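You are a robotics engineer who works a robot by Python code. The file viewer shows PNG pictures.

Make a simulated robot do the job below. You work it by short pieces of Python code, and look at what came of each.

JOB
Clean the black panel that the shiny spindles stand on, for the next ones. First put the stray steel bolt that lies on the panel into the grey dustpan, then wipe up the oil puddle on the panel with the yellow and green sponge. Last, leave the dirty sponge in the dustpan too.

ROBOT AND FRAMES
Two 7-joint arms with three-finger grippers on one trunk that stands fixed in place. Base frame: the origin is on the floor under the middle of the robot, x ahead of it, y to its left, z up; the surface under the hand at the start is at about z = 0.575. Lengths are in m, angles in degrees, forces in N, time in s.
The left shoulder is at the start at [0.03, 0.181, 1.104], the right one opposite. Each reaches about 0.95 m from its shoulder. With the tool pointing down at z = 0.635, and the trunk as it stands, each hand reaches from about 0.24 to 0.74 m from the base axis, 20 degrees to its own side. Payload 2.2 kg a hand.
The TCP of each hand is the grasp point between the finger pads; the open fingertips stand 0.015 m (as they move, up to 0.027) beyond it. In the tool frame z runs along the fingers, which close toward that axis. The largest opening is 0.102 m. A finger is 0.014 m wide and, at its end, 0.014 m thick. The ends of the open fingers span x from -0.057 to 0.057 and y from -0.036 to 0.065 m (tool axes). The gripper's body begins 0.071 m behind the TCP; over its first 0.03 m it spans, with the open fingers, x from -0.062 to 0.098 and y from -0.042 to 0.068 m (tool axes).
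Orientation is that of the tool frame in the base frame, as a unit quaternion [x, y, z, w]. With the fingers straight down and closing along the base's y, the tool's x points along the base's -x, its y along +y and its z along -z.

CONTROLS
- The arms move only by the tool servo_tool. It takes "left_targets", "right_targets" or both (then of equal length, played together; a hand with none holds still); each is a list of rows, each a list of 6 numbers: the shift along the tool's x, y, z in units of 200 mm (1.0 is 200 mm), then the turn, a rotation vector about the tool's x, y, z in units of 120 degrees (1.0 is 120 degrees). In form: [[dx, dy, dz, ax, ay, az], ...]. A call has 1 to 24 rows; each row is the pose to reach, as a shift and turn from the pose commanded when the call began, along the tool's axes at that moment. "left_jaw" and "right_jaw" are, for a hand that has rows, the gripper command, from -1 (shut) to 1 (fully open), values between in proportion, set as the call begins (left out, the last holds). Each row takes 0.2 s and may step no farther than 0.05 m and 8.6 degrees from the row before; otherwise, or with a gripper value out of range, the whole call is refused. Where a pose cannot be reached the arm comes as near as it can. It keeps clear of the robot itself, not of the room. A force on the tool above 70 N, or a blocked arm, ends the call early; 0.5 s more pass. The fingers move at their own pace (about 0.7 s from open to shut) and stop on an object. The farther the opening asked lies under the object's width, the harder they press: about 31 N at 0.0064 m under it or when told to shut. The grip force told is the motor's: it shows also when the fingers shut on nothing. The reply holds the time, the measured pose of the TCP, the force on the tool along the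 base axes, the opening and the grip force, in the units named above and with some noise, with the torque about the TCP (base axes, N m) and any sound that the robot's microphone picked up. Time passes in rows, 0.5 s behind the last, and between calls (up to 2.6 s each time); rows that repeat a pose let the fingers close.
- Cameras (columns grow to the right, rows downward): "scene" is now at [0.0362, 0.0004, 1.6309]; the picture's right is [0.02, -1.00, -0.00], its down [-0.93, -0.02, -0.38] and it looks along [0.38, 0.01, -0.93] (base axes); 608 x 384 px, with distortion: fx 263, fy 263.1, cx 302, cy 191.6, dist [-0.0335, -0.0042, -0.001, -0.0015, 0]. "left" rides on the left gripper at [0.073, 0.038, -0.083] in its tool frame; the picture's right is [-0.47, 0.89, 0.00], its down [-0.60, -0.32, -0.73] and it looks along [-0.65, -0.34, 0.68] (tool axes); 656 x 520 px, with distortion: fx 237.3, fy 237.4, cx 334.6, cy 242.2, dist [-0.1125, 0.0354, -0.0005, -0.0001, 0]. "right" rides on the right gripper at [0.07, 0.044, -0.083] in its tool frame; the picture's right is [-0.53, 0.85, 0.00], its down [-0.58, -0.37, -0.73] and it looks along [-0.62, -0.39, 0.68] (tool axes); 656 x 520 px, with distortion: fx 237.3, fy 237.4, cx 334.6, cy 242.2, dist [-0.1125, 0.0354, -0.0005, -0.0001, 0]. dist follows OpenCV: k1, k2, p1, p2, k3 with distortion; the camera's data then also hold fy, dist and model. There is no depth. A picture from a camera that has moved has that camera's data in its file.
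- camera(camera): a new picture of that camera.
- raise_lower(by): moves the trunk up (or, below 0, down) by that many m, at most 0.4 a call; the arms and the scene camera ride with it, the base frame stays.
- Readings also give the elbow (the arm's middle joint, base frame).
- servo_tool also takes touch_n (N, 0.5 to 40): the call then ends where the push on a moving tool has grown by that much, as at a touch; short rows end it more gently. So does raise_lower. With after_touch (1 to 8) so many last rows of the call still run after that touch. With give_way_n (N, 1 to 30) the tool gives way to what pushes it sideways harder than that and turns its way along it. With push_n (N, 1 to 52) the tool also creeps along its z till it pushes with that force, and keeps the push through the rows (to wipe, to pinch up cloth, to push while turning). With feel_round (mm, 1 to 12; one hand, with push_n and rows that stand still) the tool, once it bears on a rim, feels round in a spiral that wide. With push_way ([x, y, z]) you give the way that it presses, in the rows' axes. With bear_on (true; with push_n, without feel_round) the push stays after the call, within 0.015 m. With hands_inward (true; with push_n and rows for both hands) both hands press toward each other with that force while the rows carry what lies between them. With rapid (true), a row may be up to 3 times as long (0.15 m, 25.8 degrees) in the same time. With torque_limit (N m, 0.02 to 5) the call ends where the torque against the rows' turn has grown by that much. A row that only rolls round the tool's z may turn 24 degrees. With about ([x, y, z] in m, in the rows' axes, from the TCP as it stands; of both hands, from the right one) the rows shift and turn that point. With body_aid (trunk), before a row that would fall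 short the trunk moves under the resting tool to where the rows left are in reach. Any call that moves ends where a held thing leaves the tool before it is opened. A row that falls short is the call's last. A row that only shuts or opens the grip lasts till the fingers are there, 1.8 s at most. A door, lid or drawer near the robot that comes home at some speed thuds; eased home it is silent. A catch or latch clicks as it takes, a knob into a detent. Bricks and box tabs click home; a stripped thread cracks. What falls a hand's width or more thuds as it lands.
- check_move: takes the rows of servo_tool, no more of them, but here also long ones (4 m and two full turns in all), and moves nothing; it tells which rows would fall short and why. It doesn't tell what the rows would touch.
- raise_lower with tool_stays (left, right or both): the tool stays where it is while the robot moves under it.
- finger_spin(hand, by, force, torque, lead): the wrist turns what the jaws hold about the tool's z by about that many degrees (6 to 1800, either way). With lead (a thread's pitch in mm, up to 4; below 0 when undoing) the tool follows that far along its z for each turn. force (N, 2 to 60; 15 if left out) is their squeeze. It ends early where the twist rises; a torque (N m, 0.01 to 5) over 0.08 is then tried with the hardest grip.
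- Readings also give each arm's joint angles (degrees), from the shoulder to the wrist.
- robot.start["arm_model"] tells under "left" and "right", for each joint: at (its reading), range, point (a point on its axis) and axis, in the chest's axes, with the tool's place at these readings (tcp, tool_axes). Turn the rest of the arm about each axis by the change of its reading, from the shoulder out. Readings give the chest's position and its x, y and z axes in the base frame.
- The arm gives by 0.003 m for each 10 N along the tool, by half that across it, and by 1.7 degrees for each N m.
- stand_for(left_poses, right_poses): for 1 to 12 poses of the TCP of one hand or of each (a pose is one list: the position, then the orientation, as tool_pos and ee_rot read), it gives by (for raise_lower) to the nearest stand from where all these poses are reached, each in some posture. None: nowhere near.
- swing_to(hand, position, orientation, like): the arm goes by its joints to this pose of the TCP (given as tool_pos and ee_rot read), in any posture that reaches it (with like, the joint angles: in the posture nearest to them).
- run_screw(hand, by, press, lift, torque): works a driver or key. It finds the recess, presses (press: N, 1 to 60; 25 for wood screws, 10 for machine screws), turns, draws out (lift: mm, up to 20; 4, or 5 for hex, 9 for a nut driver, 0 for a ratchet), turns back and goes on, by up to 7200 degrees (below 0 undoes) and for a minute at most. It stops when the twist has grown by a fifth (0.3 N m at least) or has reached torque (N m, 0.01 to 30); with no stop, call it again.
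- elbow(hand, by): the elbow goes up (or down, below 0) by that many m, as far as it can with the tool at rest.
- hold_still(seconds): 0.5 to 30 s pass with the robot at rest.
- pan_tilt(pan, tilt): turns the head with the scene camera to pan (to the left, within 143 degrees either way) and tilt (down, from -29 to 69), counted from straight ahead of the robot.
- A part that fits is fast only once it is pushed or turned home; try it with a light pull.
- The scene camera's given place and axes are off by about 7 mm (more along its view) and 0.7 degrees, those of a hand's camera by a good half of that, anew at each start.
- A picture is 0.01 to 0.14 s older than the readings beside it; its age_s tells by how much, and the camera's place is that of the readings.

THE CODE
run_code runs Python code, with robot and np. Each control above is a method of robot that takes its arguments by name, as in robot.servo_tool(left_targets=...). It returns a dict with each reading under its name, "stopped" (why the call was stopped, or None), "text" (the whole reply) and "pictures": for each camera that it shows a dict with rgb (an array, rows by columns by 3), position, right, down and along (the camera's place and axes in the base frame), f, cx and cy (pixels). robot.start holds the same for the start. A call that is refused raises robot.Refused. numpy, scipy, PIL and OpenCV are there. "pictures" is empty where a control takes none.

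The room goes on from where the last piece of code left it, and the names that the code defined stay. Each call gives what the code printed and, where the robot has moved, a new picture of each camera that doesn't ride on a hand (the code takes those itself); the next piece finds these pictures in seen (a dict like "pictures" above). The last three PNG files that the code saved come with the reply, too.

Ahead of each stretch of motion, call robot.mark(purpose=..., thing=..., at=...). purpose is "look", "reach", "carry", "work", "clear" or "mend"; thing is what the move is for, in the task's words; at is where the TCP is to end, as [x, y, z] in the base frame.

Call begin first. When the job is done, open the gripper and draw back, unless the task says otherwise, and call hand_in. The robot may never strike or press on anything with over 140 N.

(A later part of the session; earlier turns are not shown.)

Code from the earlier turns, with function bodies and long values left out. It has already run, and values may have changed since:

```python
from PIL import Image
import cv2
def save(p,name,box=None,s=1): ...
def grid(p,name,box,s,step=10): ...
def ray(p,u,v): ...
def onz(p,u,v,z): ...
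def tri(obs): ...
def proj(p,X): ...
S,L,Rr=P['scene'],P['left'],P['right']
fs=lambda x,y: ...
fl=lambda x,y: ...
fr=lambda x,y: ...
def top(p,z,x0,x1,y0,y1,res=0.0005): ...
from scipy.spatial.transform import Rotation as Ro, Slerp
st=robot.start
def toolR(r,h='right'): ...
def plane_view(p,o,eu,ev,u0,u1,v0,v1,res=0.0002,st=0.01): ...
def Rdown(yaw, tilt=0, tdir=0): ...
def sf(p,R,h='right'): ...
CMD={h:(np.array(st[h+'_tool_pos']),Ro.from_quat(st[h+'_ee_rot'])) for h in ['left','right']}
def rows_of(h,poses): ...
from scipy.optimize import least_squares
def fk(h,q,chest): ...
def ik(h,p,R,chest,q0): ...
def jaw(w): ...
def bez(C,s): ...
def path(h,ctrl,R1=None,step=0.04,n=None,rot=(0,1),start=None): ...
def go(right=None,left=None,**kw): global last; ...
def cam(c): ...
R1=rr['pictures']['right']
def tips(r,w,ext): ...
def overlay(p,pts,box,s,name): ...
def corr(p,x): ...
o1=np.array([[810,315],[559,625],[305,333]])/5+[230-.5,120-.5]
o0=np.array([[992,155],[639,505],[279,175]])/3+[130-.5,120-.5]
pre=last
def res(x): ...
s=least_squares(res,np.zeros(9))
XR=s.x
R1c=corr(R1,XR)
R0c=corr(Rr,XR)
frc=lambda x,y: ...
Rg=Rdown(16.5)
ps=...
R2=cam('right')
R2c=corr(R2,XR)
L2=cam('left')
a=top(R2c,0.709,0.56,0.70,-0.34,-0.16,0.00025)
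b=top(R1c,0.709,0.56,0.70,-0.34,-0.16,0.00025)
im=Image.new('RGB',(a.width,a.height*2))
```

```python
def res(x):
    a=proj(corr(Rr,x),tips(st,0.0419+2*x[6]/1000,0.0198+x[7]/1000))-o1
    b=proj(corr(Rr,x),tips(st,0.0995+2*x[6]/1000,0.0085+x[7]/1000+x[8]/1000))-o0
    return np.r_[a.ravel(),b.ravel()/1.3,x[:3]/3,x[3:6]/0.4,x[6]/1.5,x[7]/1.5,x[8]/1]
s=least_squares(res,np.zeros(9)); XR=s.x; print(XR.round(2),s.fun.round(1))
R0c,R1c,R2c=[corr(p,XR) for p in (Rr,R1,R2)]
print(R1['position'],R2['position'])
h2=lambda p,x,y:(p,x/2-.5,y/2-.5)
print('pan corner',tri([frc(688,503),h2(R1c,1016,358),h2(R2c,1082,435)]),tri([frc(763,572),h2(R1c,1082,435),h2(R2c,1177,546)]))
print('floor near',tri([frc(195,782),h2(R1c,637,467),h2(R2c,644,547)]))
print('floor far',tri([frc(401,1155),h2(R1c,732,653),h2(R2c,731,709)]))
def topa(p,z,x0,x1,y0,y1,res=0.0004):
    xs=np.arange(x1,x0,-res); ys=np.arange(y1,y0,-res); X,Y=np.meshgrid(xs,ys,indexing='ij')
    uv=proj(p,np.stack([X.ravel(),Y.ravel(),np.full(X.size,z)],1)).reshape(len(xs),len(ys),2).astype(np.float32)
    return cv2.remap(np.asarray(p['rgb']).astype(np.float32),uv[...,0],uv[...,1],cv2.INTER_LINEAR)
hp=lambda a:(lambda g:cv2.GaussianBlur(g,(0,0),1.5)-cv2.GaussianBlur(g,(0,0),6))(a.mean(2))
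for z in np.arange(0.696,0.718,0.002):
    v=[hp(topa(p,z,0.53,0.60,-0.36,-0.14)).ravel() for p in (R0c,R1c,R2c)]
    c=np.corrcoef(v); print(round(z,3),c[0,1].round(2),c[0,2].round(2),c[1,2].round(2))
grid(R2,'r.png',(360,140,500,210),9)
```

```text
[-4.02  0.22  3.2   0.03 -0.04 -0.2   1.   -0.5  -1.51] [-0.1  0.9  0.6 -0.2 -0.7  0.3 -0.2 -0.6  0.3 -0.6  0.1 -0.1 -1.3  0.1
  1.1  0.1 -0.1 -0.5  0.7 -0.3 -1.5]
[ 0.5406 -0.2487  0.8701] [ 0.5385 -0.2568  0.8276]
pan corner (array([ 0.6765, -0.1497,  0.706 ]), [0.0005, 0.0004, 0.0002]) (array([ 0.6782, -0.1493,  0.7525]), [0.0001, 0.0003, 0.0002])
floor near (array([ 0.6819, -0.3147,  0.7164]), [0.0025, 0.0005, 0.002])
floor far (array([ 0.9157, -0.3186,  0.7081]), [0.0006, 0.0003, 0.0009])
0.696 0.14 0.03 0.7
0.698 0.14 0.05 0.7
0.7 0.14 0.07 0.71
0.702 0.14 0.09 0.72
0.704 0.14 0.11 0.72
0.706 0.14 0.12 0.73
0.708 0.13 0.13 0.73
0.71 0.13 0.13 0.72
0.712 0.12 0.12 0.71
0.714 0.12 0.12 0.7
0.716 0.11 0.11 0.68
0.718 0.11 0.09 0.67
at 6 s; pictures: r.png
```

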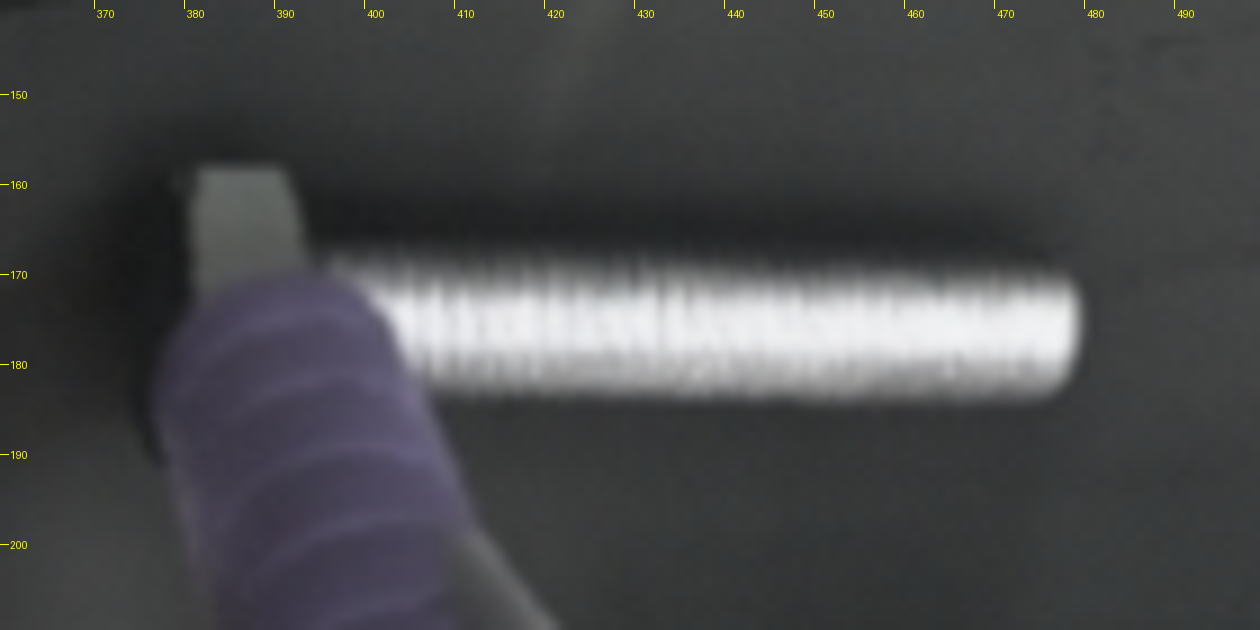

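```python
B0=np.stack([Rr['right'],Rr['down'],Rr['along']],1); M0=toolR(st).as_matrix()
RCT=B0.T@M0; PCT=B0.T@(np.array(st['right_tool_pos'])-Rr['position'])
def tool_from(p):
    B=np.stack([p['right'],p['down'],p['along']],1); return np.array(p['position'])+B@PCT, Ro.from_matrix(B@RCT)
pt,Rt=tool_from(R2); print(pt,Rt.as_quat())
CMD['right']=(np.array([0.618,-0.2805,pt[2]]),Rg)
a=onz(R2c,360+1065/9-.5,140+335/9-.5,0.710); b=onz(R2c,360+295/9-.5,140+321/9-.5,0.713)
mid=(a+b)/2; yaw=np.degrees(np.arctan2(a[0]-b[0],a[1]-b[1])); print(a,b,mid,yaw,np.linalg.norm(a-b))
n_=np.array([np.cos(np.radians(yaw)),-np.sin(np.radians(yaw)),0]); ax_=np.array([np.sin(np.radians(yaw)),np.cos(np.radians(yaw)),0])
g=mid-0.0045*n_+0.001*ax_; print(g)
Rg=Rdown(yaw)
robot.mark(purpose='reach',thing='stray steel bolt',at=[g[0],g[1],0.733])
r=go(right=path('right',[[0.618,-0.277,0.762],[g[0],g[1]-0.008,0.764],[g[0],g[1],0.750]],Rg,n=5))
R3=cam('right'); R3c=corr(R3,XR); save(R3,'r.png',(200,100,480,320),4)
```

```text
[ 0.61733602 -0.28025152  0.74514667] [-1.43102240e-01  9.89707194e-01  9.64127882e-05 -1.18735581e-03]
[ 0.62790407 -0.20215045  0.71      ] [ 0.61292508 -0.25029979  0.713     ] [ 0.62041457 -0.22622512  0.7115    ] 17.280625522133512 0.05051464185362486
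[ 0.61641475 -0.22393352  0.7115    ]
clock: 7.5
left_tool_pos: [0.65, 0.1445, 1.0471]
left_ee_rot: [0.0, 1.0, 0.001, 0.0]
left_ft_force: [-0.1, 0.0, -0.3]
left_moment: [0.02, -0.03, 0.02]
left_grip_width: 0.1002
left_grip_force: 0.0
left_joint angles: [-8.7, 45.2, -3.0, 69.5, -20.9, 72.5, 15.8]
left_elbow: [0.3137, 0.2254, 1.3483]
right_tool_pos: [0.6159, -0.2223, 0.7486]
right_ee_rot: [-0.147, 0.989, -0.001, -0.001]
right_ft_force: [0.2, 0.5, -0.4]
right_moment: [0.01, -0.01, -0.03]
right_grip_width: 0.0419
right_grip_force: 0.0
right_joint angles: [7.8, 52.0, 19.1, 69.1, -31.3, 41.2, -0.9]
right_elbow: [0.3647, -0.2693, 1.2176]
right joints allow a turn about the tool's z of: [180.0, -170.0]
trunk travel left (down, up): [-0.188, 0.352]
chest position: [0.0053, -0.0, 1.1024]
chest axes: [[1.0, 0.0, -0.0041], [0.0, 1.0, 0.0003], [0.0041, -0.0003, 1.0]]
head pan, tilt: [1.3, 67.7]
at 7 s; pictures: scene, r.png
```

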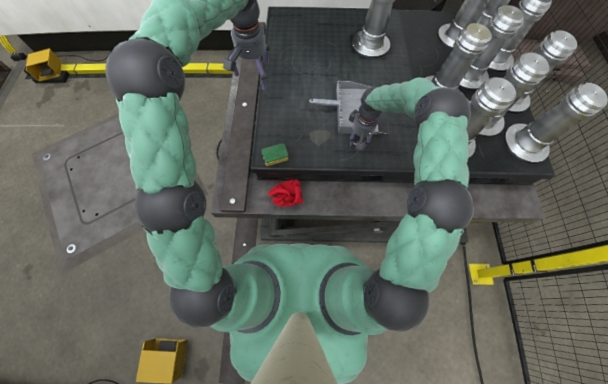

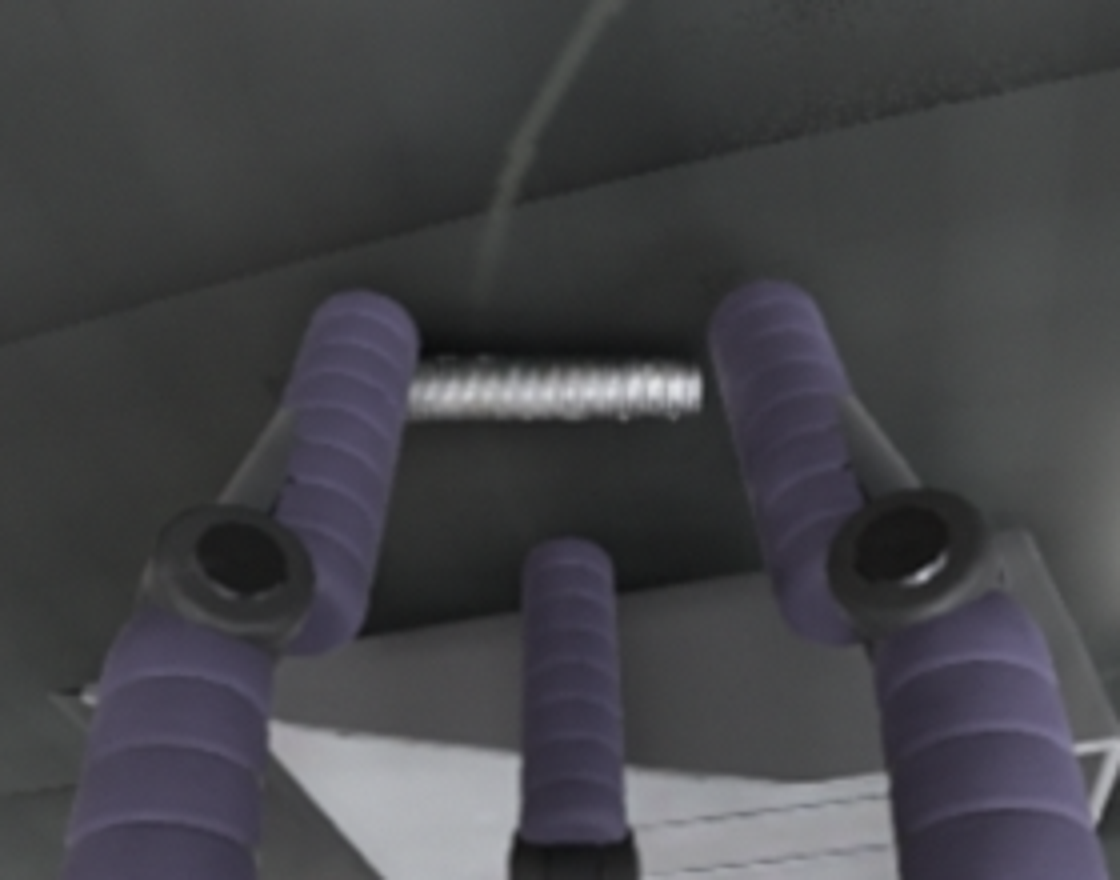

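```python
print(tool_from(R3)[0], onz(R3c,200+702/4-.5,100+389/4-.5,0.710))
g=g-0.0015*ax_
ps=[([g[0],g[1],z],Rg) for z in [0.745,0.740,0.737]+list(np.arange(0.7358,0.724,-0.0012))]
r=go(right=ps,touch_n=3)
R4=cam('right'); print(tool_from(R4)[0]); save(R4,'r.png',(200,100,480,320),4)
```

```text
[ 0.61351987 -0.22317313  0.74975629] [ 0.62636843 -0.20438856  0.71      ]
clock: 10.6
left_tool_pos: [0.6501, 0.1446, 1.0471]
left_ee_rot: [0.0, 1.0, 0.001, 0.0]
left_ft_force: [0.2, -0.6, -0.2]
left_moment: [0.02, 0.05, 0.0]
left_grip_width: 0.1002
left_grip_force: 0.1
left_joint angles: [-8.7, 45.2, -3.0, 69.5, -20.9, 72.5, 15.8]
left_elbow: [0.3121, 0.2223, 1.3496]
right_tool_pos: [0.6149, -0.2254, 0.7269]
right_ee_rot: [-0.147, 0.989, -0.001, 0.0]
right_ft_force: [-1.0, 0.2, -0.3]
right_moment: [0.0, -0.02, -0.01]
right_grip_width: 0.0419
right_grip_force: 0.1
right_joint angles: [8.8, 54.5, 19.2, 67.4, -31.9, 40.1, -1.0]
right_elbow: [0.3699, -0.2736, 1.2019]
right joints allow a turn about the tool's z of: [180.0, -170.0]
trunk travel left (down, up): [-0.188, 0.352]
chest position: [0.0053, 0.0001, 1.1024]
chest axes: [[1.0, 0.0, -0.0041], [0.0, 1.0, 0.0003], [0.0041, -0.0003, 1.0]]
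head pan, tilt: [1.3, 67.7]
stopped in row 13 (right hand): the force on the tool changed by as much as was asked; the commanded pose now lies on the row's line, as far along as the tool got
[ 0.61475799 -0.22522235  0.72758981]
at 11 s; pictures: scene, r.png
```

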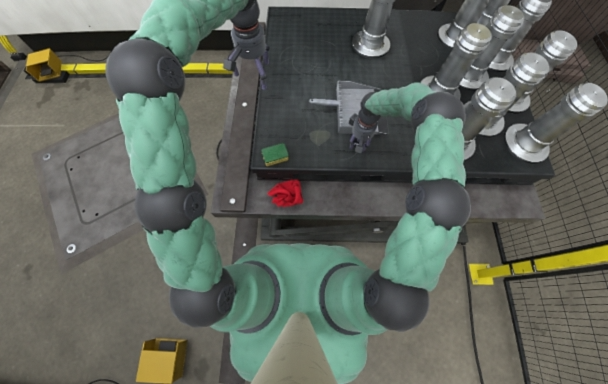

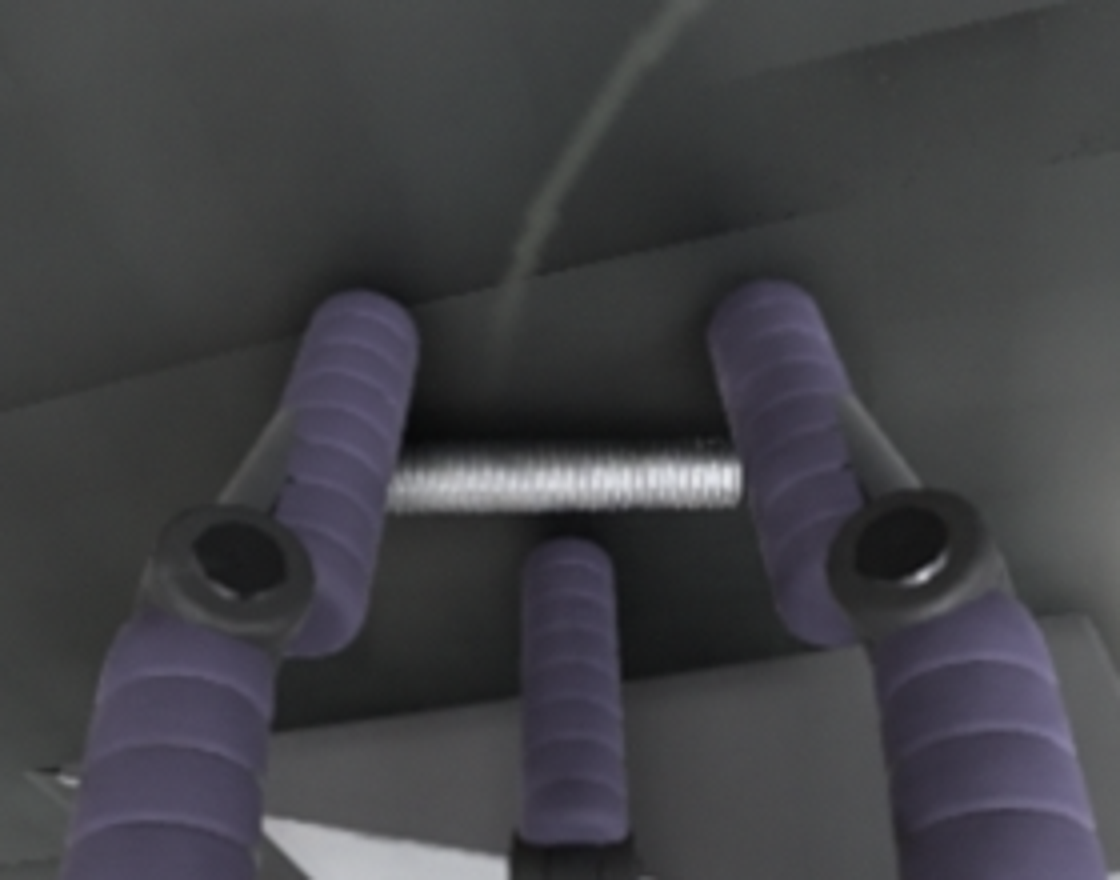

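```python
R4c=corr(R4,XR); pt,_=tool_from(R4)
c=onz(R4c,200+565/4-.5,100+477/4-.5,0.7058); off=float((c-pt)@n_); print(c,off)
CMD['right']=(pt.copy(),Rg)
tgt=pt+n_*np.clip(off-0.004,-0.004,0.005)
robot.mark(purpose='reach',thing='stray steel bolt',at=[float(v) for v in tgt])
r=go(right=[(tgt,Rg)]*4,right_jaw=-1)
R5=cam('right'); print(tool_from(R5)[0]); save(R5,'r.png',(240,140,440,300),5)
```

```text
[ 0.62434919 -0.22773466  0.7058    ] 0.009904551102844841
clock: 11.5
left_tool_pos: [0.6502, 0.1446, 1.0471]
left_ee_rot: [0.0, 1.0, 0.001, 0.0]
left_ft_force: [0.2, 0.0, 0.2]
left_mean force: [-0.55, 0.34, -0.03]
left_moment: [-0.01, -0.01, -0.02]
left_grip_width: 0.1002
left_grip_force: 0.0
left_joint angles: [-8.7, 45.2, -3.0, 69.5, -20.9, 72.5, 15.8]
left_elbow: [0.3123, 0.2243, 1.3499]
right_tool_pos: [0.6192, -0.2279, 0.7269]
right_ee_rot: [-0.152, 0.988, -0.001, 0.0]
right_ft_force: [-0.2, 0.4, -0.1]
right_mean force: [0.06, -0.13, 0.47]
right_moment: [0.01, -0.01, -0.01]
right_grip_width: 0.0129
right_grip_force: 30.8
right_joint angles: [8.9, 55.1, 18.7, 66.6, -31.4, 40.5, -2.1]
right_elbow: [0.3699, -0.2728, 1.2001]
right joints allow a turn about the tool's z of: [180.0, -170.0]
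trunk travel left (down, up): [-0.188, 0.352]
chest position: [0.0054, 0.0001, 1.1024]
chest axes: [[1.0, 0.0, -0.0043], [0.0, 1.0, 0.0003], [0.0043, -0.0003, 1.0]]
head pan, tilt: [1.3, 67.7]
[ 0.61996717 -0.22738767  0.72802374]
at 11 s; pictures: scene, r.png
```

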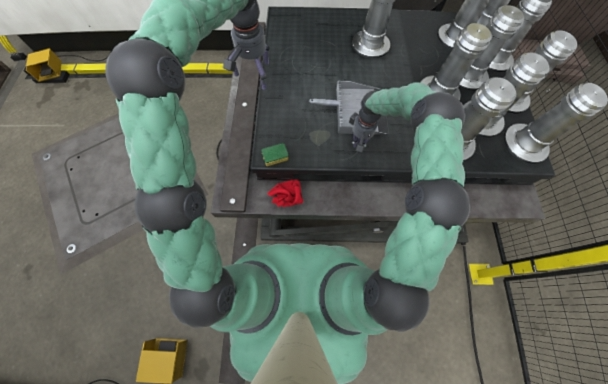

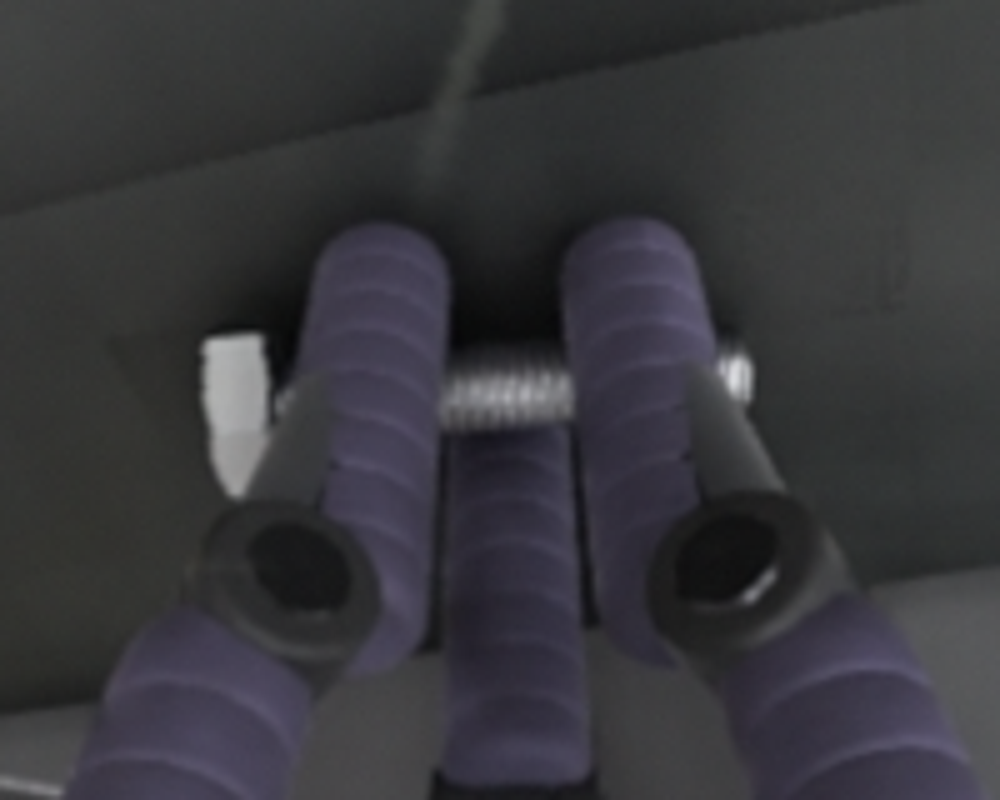

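```python
Rb=Rdown(5,25,-5)
ps=path('right',[[0.615,-0.227,0.875],[0.765,-0.225,0.875],[0.805,-0.225,0.748]],Rb,step=0.035,rot=(0.12,0.9))
for p,R in ps: print((p+R.apply([0,0,0.027])).round(3),end=' ')
ck=robot.check_move(right_targets=rows_of('right',ps+[([0.807,-0.225,0.73],Rb)]))['text']; print(ck)
if 'every row' in ck:
    robot.mark(purpose='carry',thing='stray steel bolt into the grey dustpan',at=[0.806,-0.225,0.733])
    r=go(right=ps)
    R6=cam('right'); print(tool_from(R6)[0]); save(R6,'r.png',s=2)
```

```text
[ 0.619 -0.227  0.706] [ 0.62  -0.227  0.724] [ 0.626 -0.227  0.752] [ 0.642 -0.227  0.782] [ 0.669 -0.226  0.805] [ 0.703 -0.226  0.814] [ 0.738 -0.226  0.809] [ 0.769 -0.226  0.793] [ 0.793 -0.226  0.768] [ 0.808 -0.226  0.744] [ 0.815 -0.226  0.729] [ 0.816 -0.226  0.724] every row is in reach
clock: 14.8
left_tool_pos: [0.6501, 0.1447, 1.0471]
left_ee_rot: [0.0, 1.0, 0.001, 0.0]
left_ft_force: [0.3, -0.6, -0.1]
left_moment: [0.02, 0.02, 0.02]
left_grip_width: 0.1002
left_grip_force: 0.1
left_joint angles: [-8.7, 45.1, -3.0, 69.6, -20.9, 72.5, 15.8]
left_elbow: [0.3111, 0.2273, 1.3486]
right_tool_pos: [0.8056, -0.225, 0.7489]
right_ee_rot: [-0.045, 0.975, -0.029, 0.215]
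right_ft_force: [0.3, -0.7, -0.3]
right_moment: [-0.02, 0.01, -0.02]
right_grip_width: 0.0129
right_grip_force: 30.6
right_joint angles: [7.0, 74.0, 9.6, 39.5, -33.1, 32.2, 7.8]
right_elbow: [0.3953, -0.2344, 1.1228]
right joints allow a turn about the tool's z of: [170.0, -180.0]
trunk travel left (down, up): [-0.188, 0.352]
chest position: [0.0057, 0.0002, 1.1024]
chest axes: [[1.0, 0.0, -0.0045], [0.0, 1.0, 0.0002], [0.0045, -0.0002, 1.0]]
head pan, tilt: [1.3, 67.7]
[ 0.80513188 -0.22451981  0.74847339]
at 15 s; pictures: scene, r.png
```

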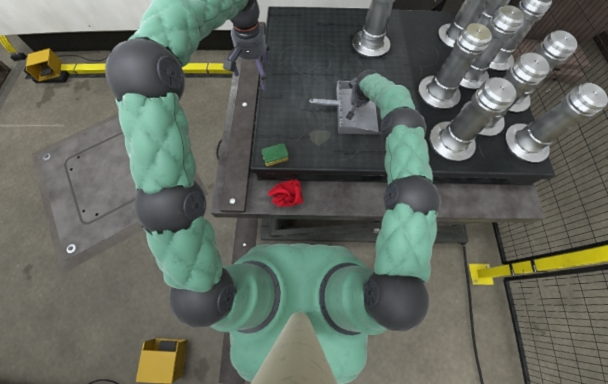

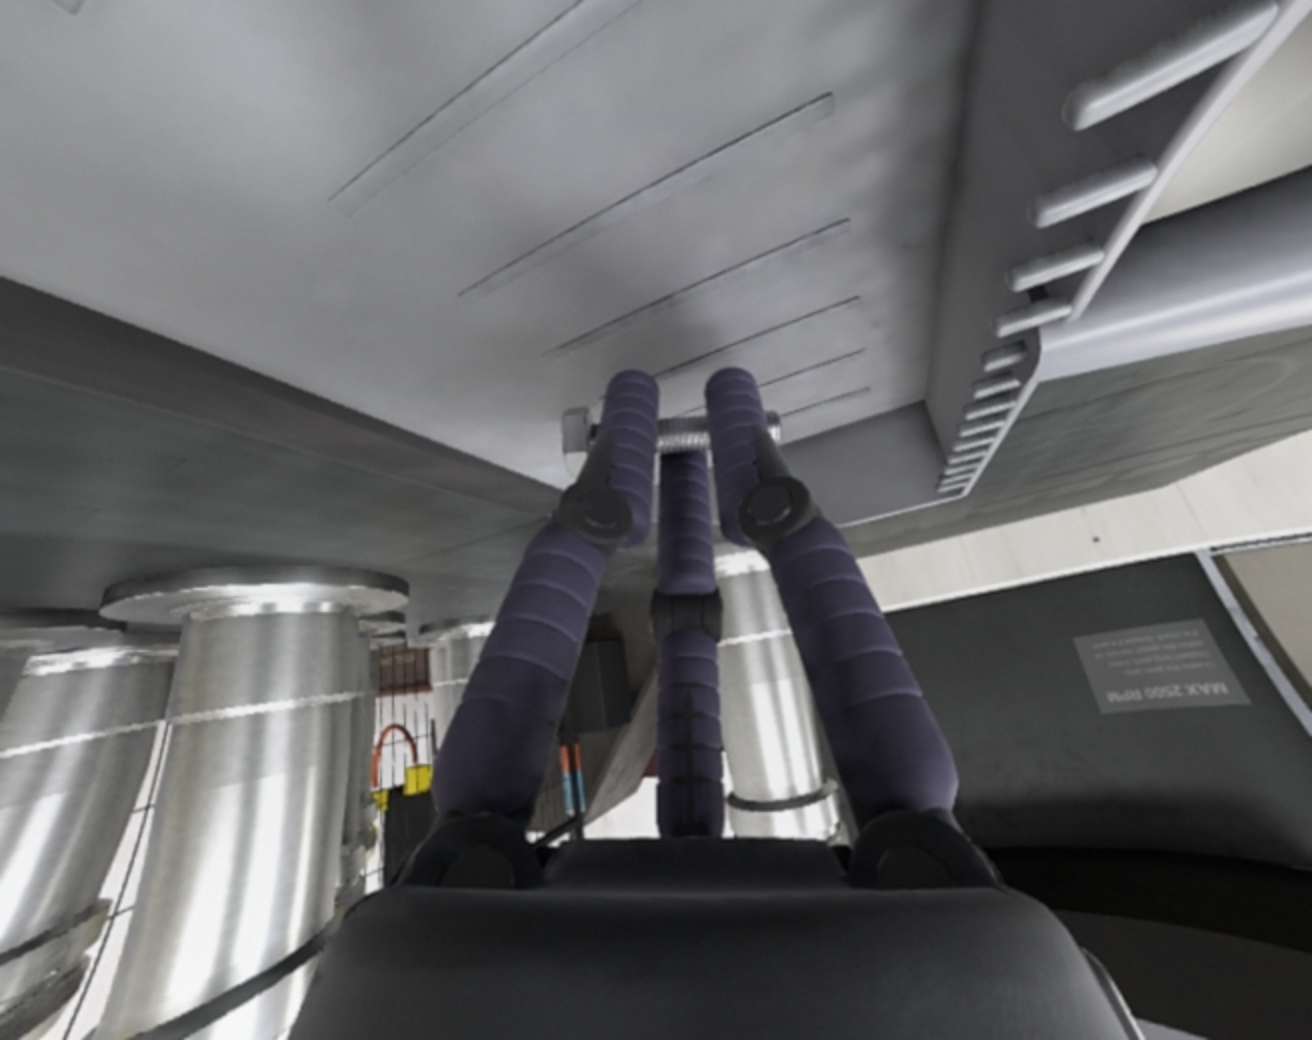

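```python
r=go(right=[([0.806,-0.225,z],Rb) for z in [0.744,0.740,0.7375,0.736]],touch_n=3)
robot.mark(purpose='clear',thing='stray steel bolt in the grey dustpan',at=[float(v) for v in CMD['right'][0]])
r=go(right=[CMD['right']],right_jaw=jaw(0.034))
R7=cam('right'); print(tool_from(R7)[0]); save(R7,'r.png',(200,100,480,320),4)
L7=cam('left'); S7=cam('scene')
a=top(L7,0.735,0.48,0.65,0.03,0.21,0.0003); b=top(S7,0.735,0.48,0.65,0.03,0.21,0.0003)
im=Image.new('RGB',(a.width*2,a.height)); im.paste(a,(0,0)); im.paste(b,(a.width,0)); im.save('t.png')
```

```text
clock: 16.0
left_tool_pos: [0.6501, 0.1447, 1.0471]
left_ee_rot: [0.0, 1.0, 0.001, 0.0]
left_ft_force: [0.0, -0.6, -0.2]
left_moment: [0.0, 0.0, -0.02]
left_grip_width: 0.1002
left_grip_force: 0.1
left_joint angles: [-8.7, 45.1, -3.0, 69.6, -20.9, 72.5, 15.8]
left_elbow: [0.3111, 0.2273, 1.3486]
right_tool_pos: [0.8051, -0.2251, 0.7357]
right_ee_rot: [-0.045, 0.975, -0.029, 0.215]
right_ft_force: [1.3, 0.4, -0.3]
right_moment: [-0.01, 0.0, -0.03]
right_grip_width: 0.0129
right_grip_force: 30.9
right_joint angles: [7.3, 76.0, 9.2, 38.1, -33.0, 31.9, 7.5]
right_elbow: [0.3966, -0.233, 1.1084]
right joints allow a turn about the tool's z of: [170.0, -180.0]
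trunk travel left (down, up): [-0.188, 0.352]
chest position: [0.0057, 0.0002, 1.1024]
chest axes: [[1.0, 0.0, -0.0045], [0.0, 1.0, 0.0002], [0.0045, -0.0002, 1.0]]
head pan, tilt: [1.3, 67.7]
clock: 17.0
left_tool_pos: [0.6499, 0.1448, 1.0471]
left_ee_rot: [0.0, 1.0, 0.001, 0.0]
left_ft_force: [-1.0, -0.3, -0.3]
left_mean force: [0.08, -0.02, -0.05]
left_moment: [0.03, 0.03, 0.0]
left_grip_width: 0.1002
left_grip_force: 0.1
left_joint angles: [-8.7, 45.2, -3.0, 69.5, -20.9, 72.5, 15.8]
left_elbow: [0.3151, 0.2214, 1.3503]
right_tool_pos: [0.8066, -0.2268, 0.7381]
right_ee_rot: [-0.044, 0.975, -0.03, 0.216]
right_ft_force: [-0.3, 0.7, 3.4]
right_mean force: [-0.2, 0.16, 1.45]
right_moment: [-0.04, 0.06, -0.01]
right_grip_width: 0.0321
right_grip_force: 0.1
right_joint angles: [7.3, 76.2, 8.9, 37.8, -32.7, 32.3, 7.2]
right_elbow: [0.3993, -0.2366, 1.1113]
right joints allow a turn about the tool's z of: [170.0, -180.0]
trunk travel left (down, up): [-0.188, 0.352]
chest position: [0.0053, 0.0003, 1.1025]
chest axes: [[1.0, 0.0, -0.0041], [0.0, 1.0, 0.0001], [0.0041, -0.0001, 1.0]]
head pan, tilt: [1.3, 67.7]
[ 0.80625987 -0.2248036   0.73872271]
at 17 s; pictures: scene, r.png, t.png
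```

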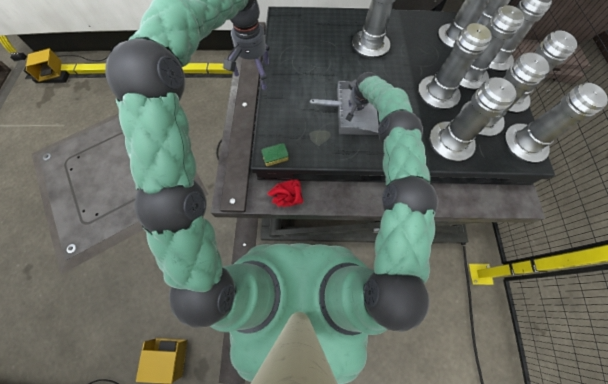

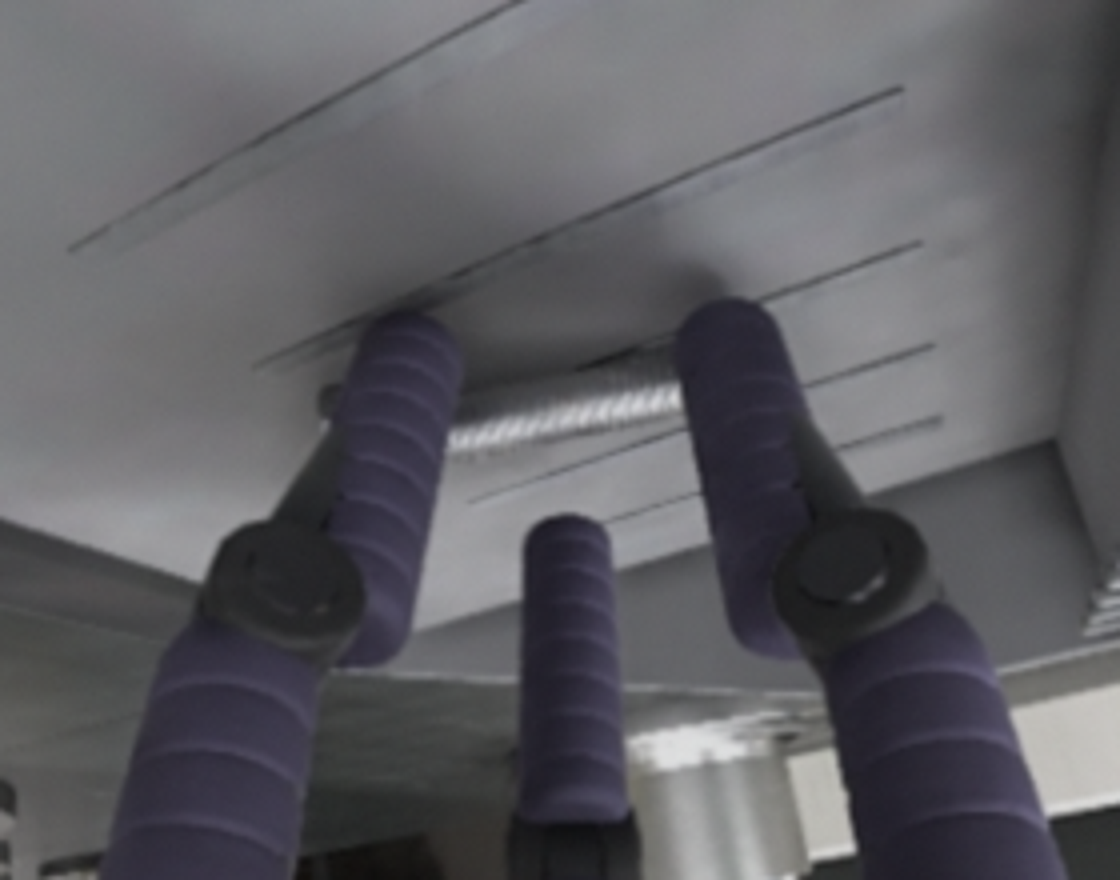

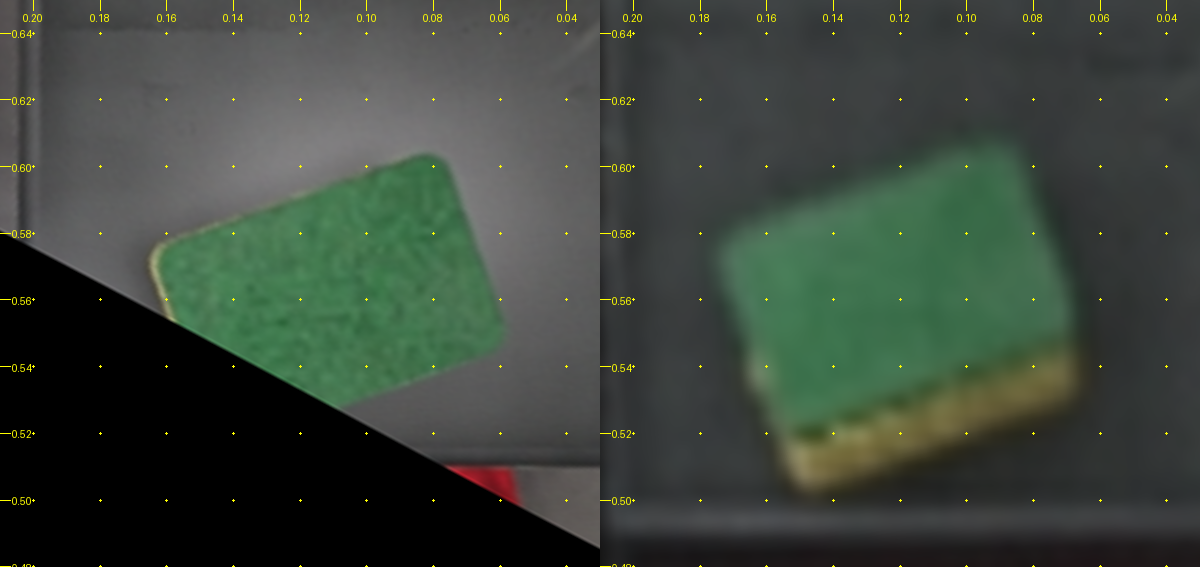

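```python
robot.mark(purpose='clear',thing='stray steel bolt in the grey dustpan',at=[0.755,-0.205,0.835])
r=go(right=path('right',[[0.795,-0.225,0.80],[0.755,-0.205,0.835]],Rdown(6,20,-5),step=0.04,rot=(0.3,1)))
Rs=Rdown(19)
pr=path('right',[[0.64,-0.11,0.87],[0.56,0.09,0.87],[0.558,0.119,0.80]],Rs,step=0.042,rot=(0,0.8))
pl=path('left',[[0.56,0.38,1.047]],Rdown(-30),n=9); pl=pl+[pl[-1]]*(len(pr)-len(pl))
ck=robot.check_move(right_targets=rows_of('right',pr),left_targets=rows_of('left',pl))['text']; print(len(pr),ck)
if 'every row' in ck:
    robot.mark(purpose='reach',thing='yellow and green sponge',at=[0.558,0.119,0.735])
    r=go(right=pr,left=pl,right_jaw=1)
    R8=cam('right'); L8=cam('left'); R8c=corr(R8,XR); print(tool_from(R8)[0]); save(R8,'r.png',s=2); save(L8,'l.png',s=2)
    top(R8c,0.735,0.48,0.65,0.03,0.21,0.0002).save('t.png')
```

```text
clock: 18.4
left_tool_pos: [0.649, 0.1443, 1.0469]
left_ee_rot: [0.0, 1.0, 0.001, 0.0]
left_ft_force: [0.2, -0.2, 0.0]
left_moment: [-0.01, 0.0, 0.01]
left_grip_width: 0.1002
left_grip_force: 0.0
left_joint angles: [-8.7, 45.2, -3.0, 69.5, -20.9, 72.5, 15.8]
left_elbow: [0.3158, 0.2225, 1.3491]
right_tool_pos: [0.7562, -0.2054, 0.8362]
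right_ee_rot: [-0.054, 0.983, -0.026, 0.175]
right_ft_force: [0.5, -0.1, -0.2]
right_moment: [0.01, 0.02, -0.02]
right_grip_width: 0.0321
right_grip_force: 0.1
right_joint angles: [2.8, 54.7, 16.3, 55.4, -34.9, 35.8, 12.8]
right_elbow: [0.3721, -0.2416, 1.2242]
right joints allow a turn about the tool's z of: [160.0, -180.0]
trunk travel left (down, up): [-0.188, 0.352]
chest position: [0.0056, 0.0002, 1.1024]
chest axes: [[1.0, 0.0, -0.0044], [0.0, 1.0, 0.0002], [0.0044, -0.0002, 1.0]]
head pan, tilt: [1.3, 67.7]
13 every row is in reach
clock: 22.5
left_tool_pos: [0.5593, 0.3806, 1.0465]
left_ee_rot: [0.258, 0.966, -0.002, 0.0]
left_ft_force: [-0.4, 0.2, 0.3]
left_moment: [0.0, -0.03, 0.01]
left_grip_width: 0.1002
left_grip_force: 0.1
left_joint angles: [13.6, 27.4, -1.4, 84.3, -21.1, 66.2, -35.4]
left_elbow: [0.2245, 0.337, 1.3844]
right_tool_pos: [0.5594, 0.1194, 0.7986]
right_ee_rot: [-0.164, 0.986, -0.002, 0.001]
right_ft_force: [-0.3, -0.5, -0.6]
right_moment: [-0.01, 0.0, -0.02]
right_grip_width: 0.0992
right_grip_force: 0.0
right_joint angles: [-25.9, 58.6, 23.6, 61.9, -25.1, 47.6, 25.9]
right_elbow: [0.3471, -0.0665, 1.2357]
left joints allow a turn about the tool's z of: [130.0, -200.0]
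right joints allow a turn about the tool's z of: [150.0, -200.0]
trunk travel left (down, up): [-0.188, 0.352]
chest position: [0.0047, 0.0016, 1.1015]
chest axes: [[1.0, 0.0, -0.0036], [0.0, 1.0, -0.0017], [0.0036, 0.0017, 1.0]]
head pan, tilt: [1.3, 67.7]
[0.55925817 0.11878937 0.79905306]
at 22 s; pictures: scene, r.png, l.png, t.png
```

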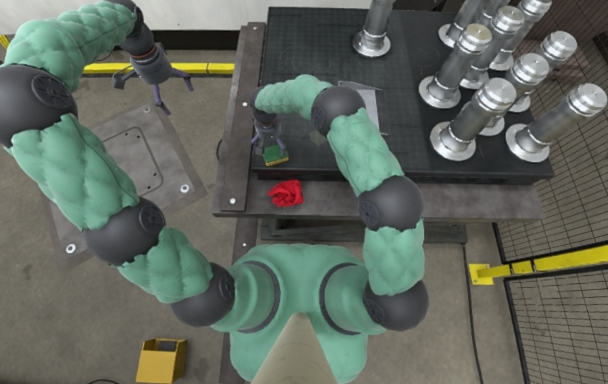

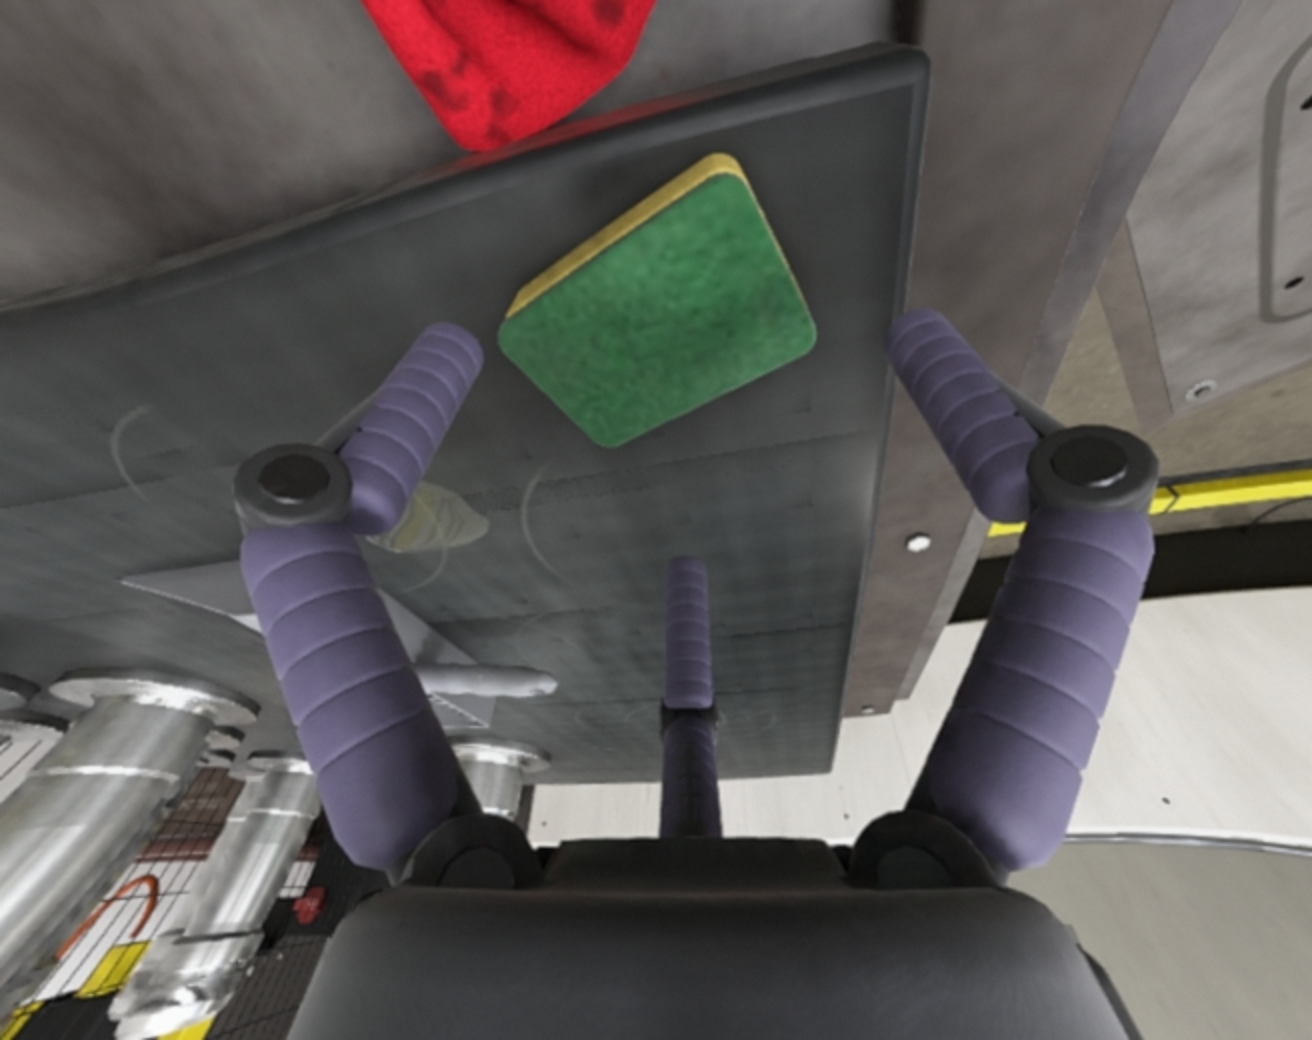

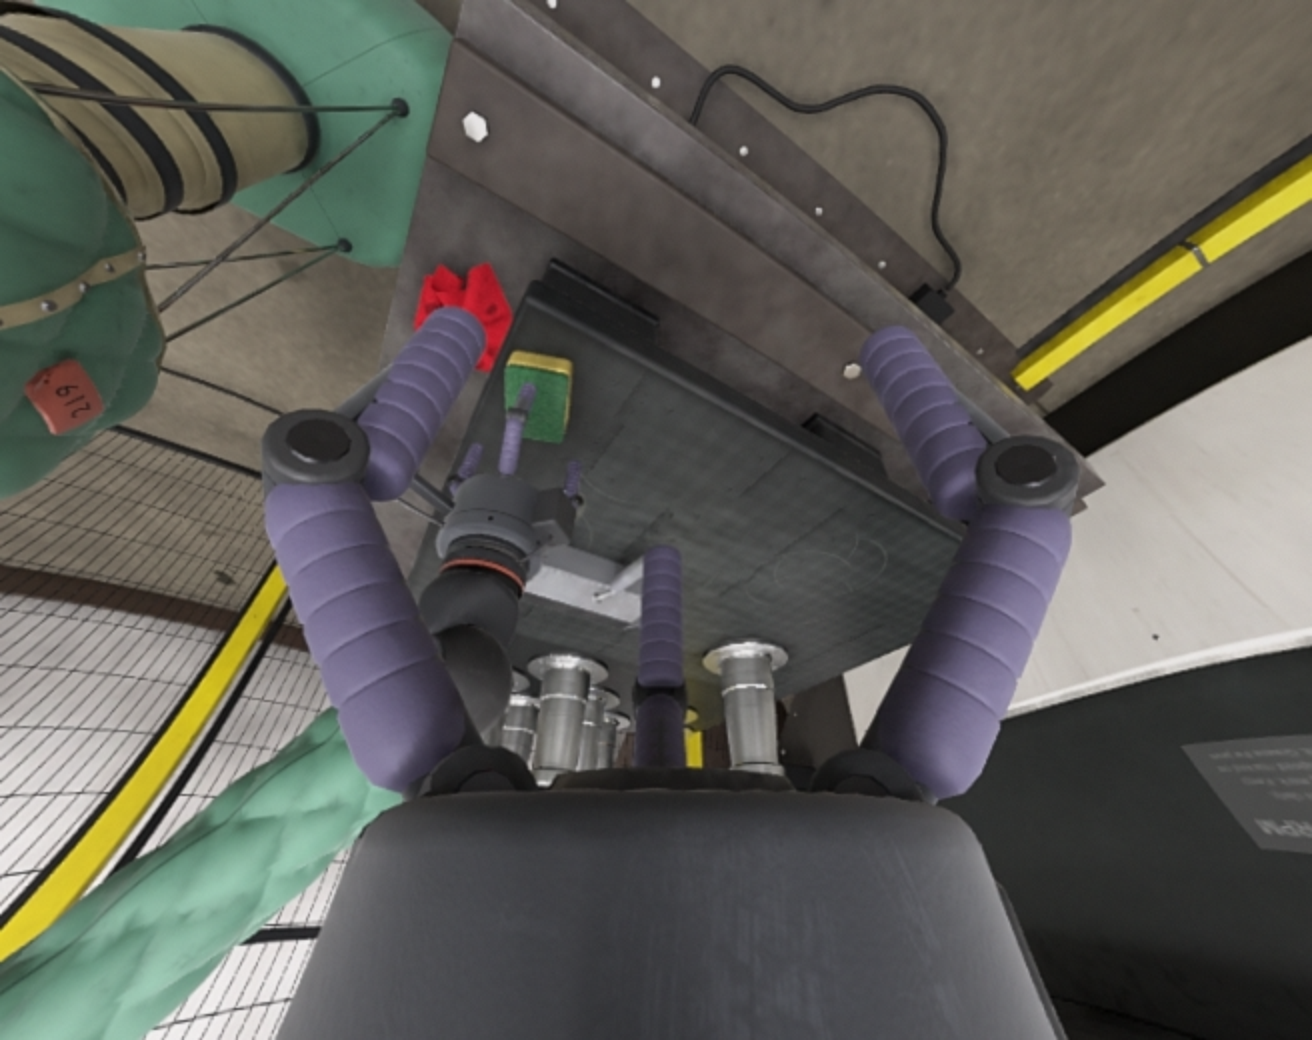

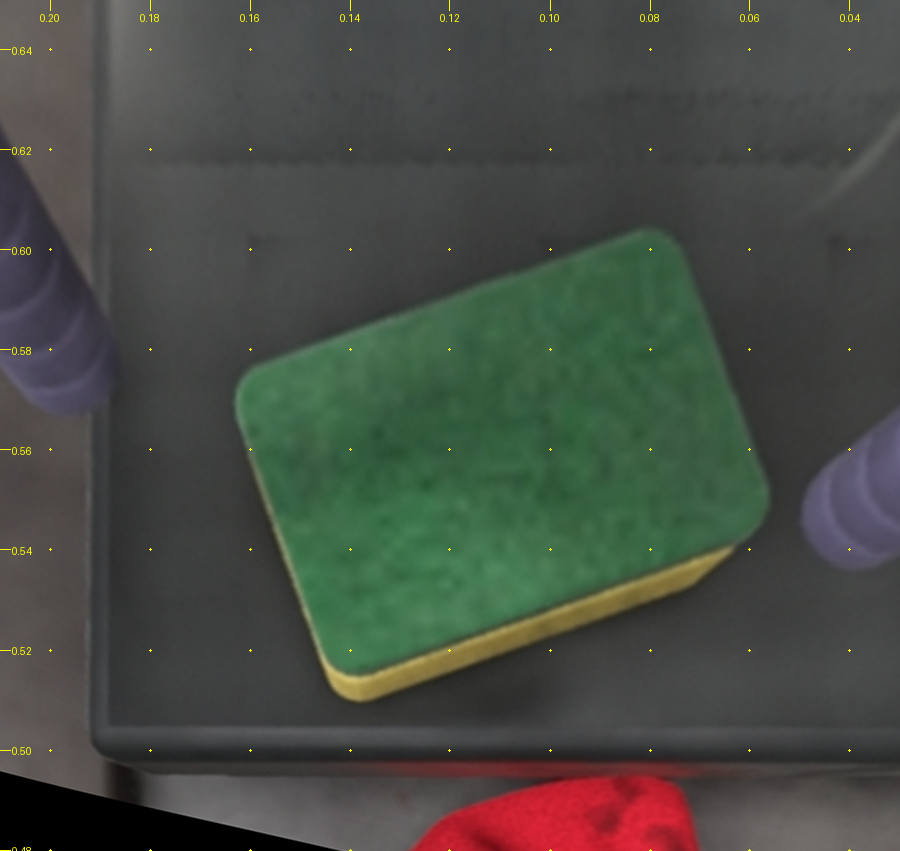

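```python
Rs=Rdown(19.3)
robot.mark(purpose='reach',thing='yellow and green sponge',at=[0.557,0.1158,0.734])
r=go(right=path('right',[[0.557,0.116,0.78],[0.557,0.1158,0.734]],Rs,n=5))
R9=cam('right'); print(tool_from(R9)[0]); save(R9,'r.png',s=2)
L9=cam('left'); save(L9,'l.png',(200,130,360,330),5)
```

```text
clock: 24.0
left_tool_pos: [0.5593, 0.3807, 1.0466]
left_ee_rot: [0.258, 0.966, -0.002, 0.0]
left_ft_force: [0.0, -0.8, 1.1]
left_moment: [0.02, 0.03, 0.02]
left_grip_width: 0.1002
left_grip_force: 0.1
left_joint angles: [13.6, 27.4, -1.4, 84.3, -21.1, 66.2, -35.4]
left_elbow: [0.2245, 0.337, 1.3844]
right_tool_pos: [0.5598, 0.1158, 0.7326]
right_ee_rot: [-0.169, 0.986, -0.003, 0.0]
right_ft_force: [0.3, 0.8, -0.4]
right_moment: [-0.02, 0.01, 0.03]
right_grip_width: 0.0992
right_grip_force: 0.0
right_joint angles: [-23.7, 65.5, 24.4, 57.9, -27.3, 43.9, 26.0]
right_elbow: [0.354, -0.0612, 1.191]
right joints allow a turn about the tool's z of: [150.0, -200.0]
trunk travel left (down, up): [-0.188, 0.352]
chest position: [0.0047, 0.0016, 1.1016]
chest axes: [[1.0, 0.0, -0.0037], [0.0, 1.0, -0.0017], [0.0037, 0.0017, 1.0]]
head pan, tilt: [1.3, 67.7]
[0.55856879 0.11553288 0.73561738]
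at 24 s; pictures: scene, r.png, l.png
```

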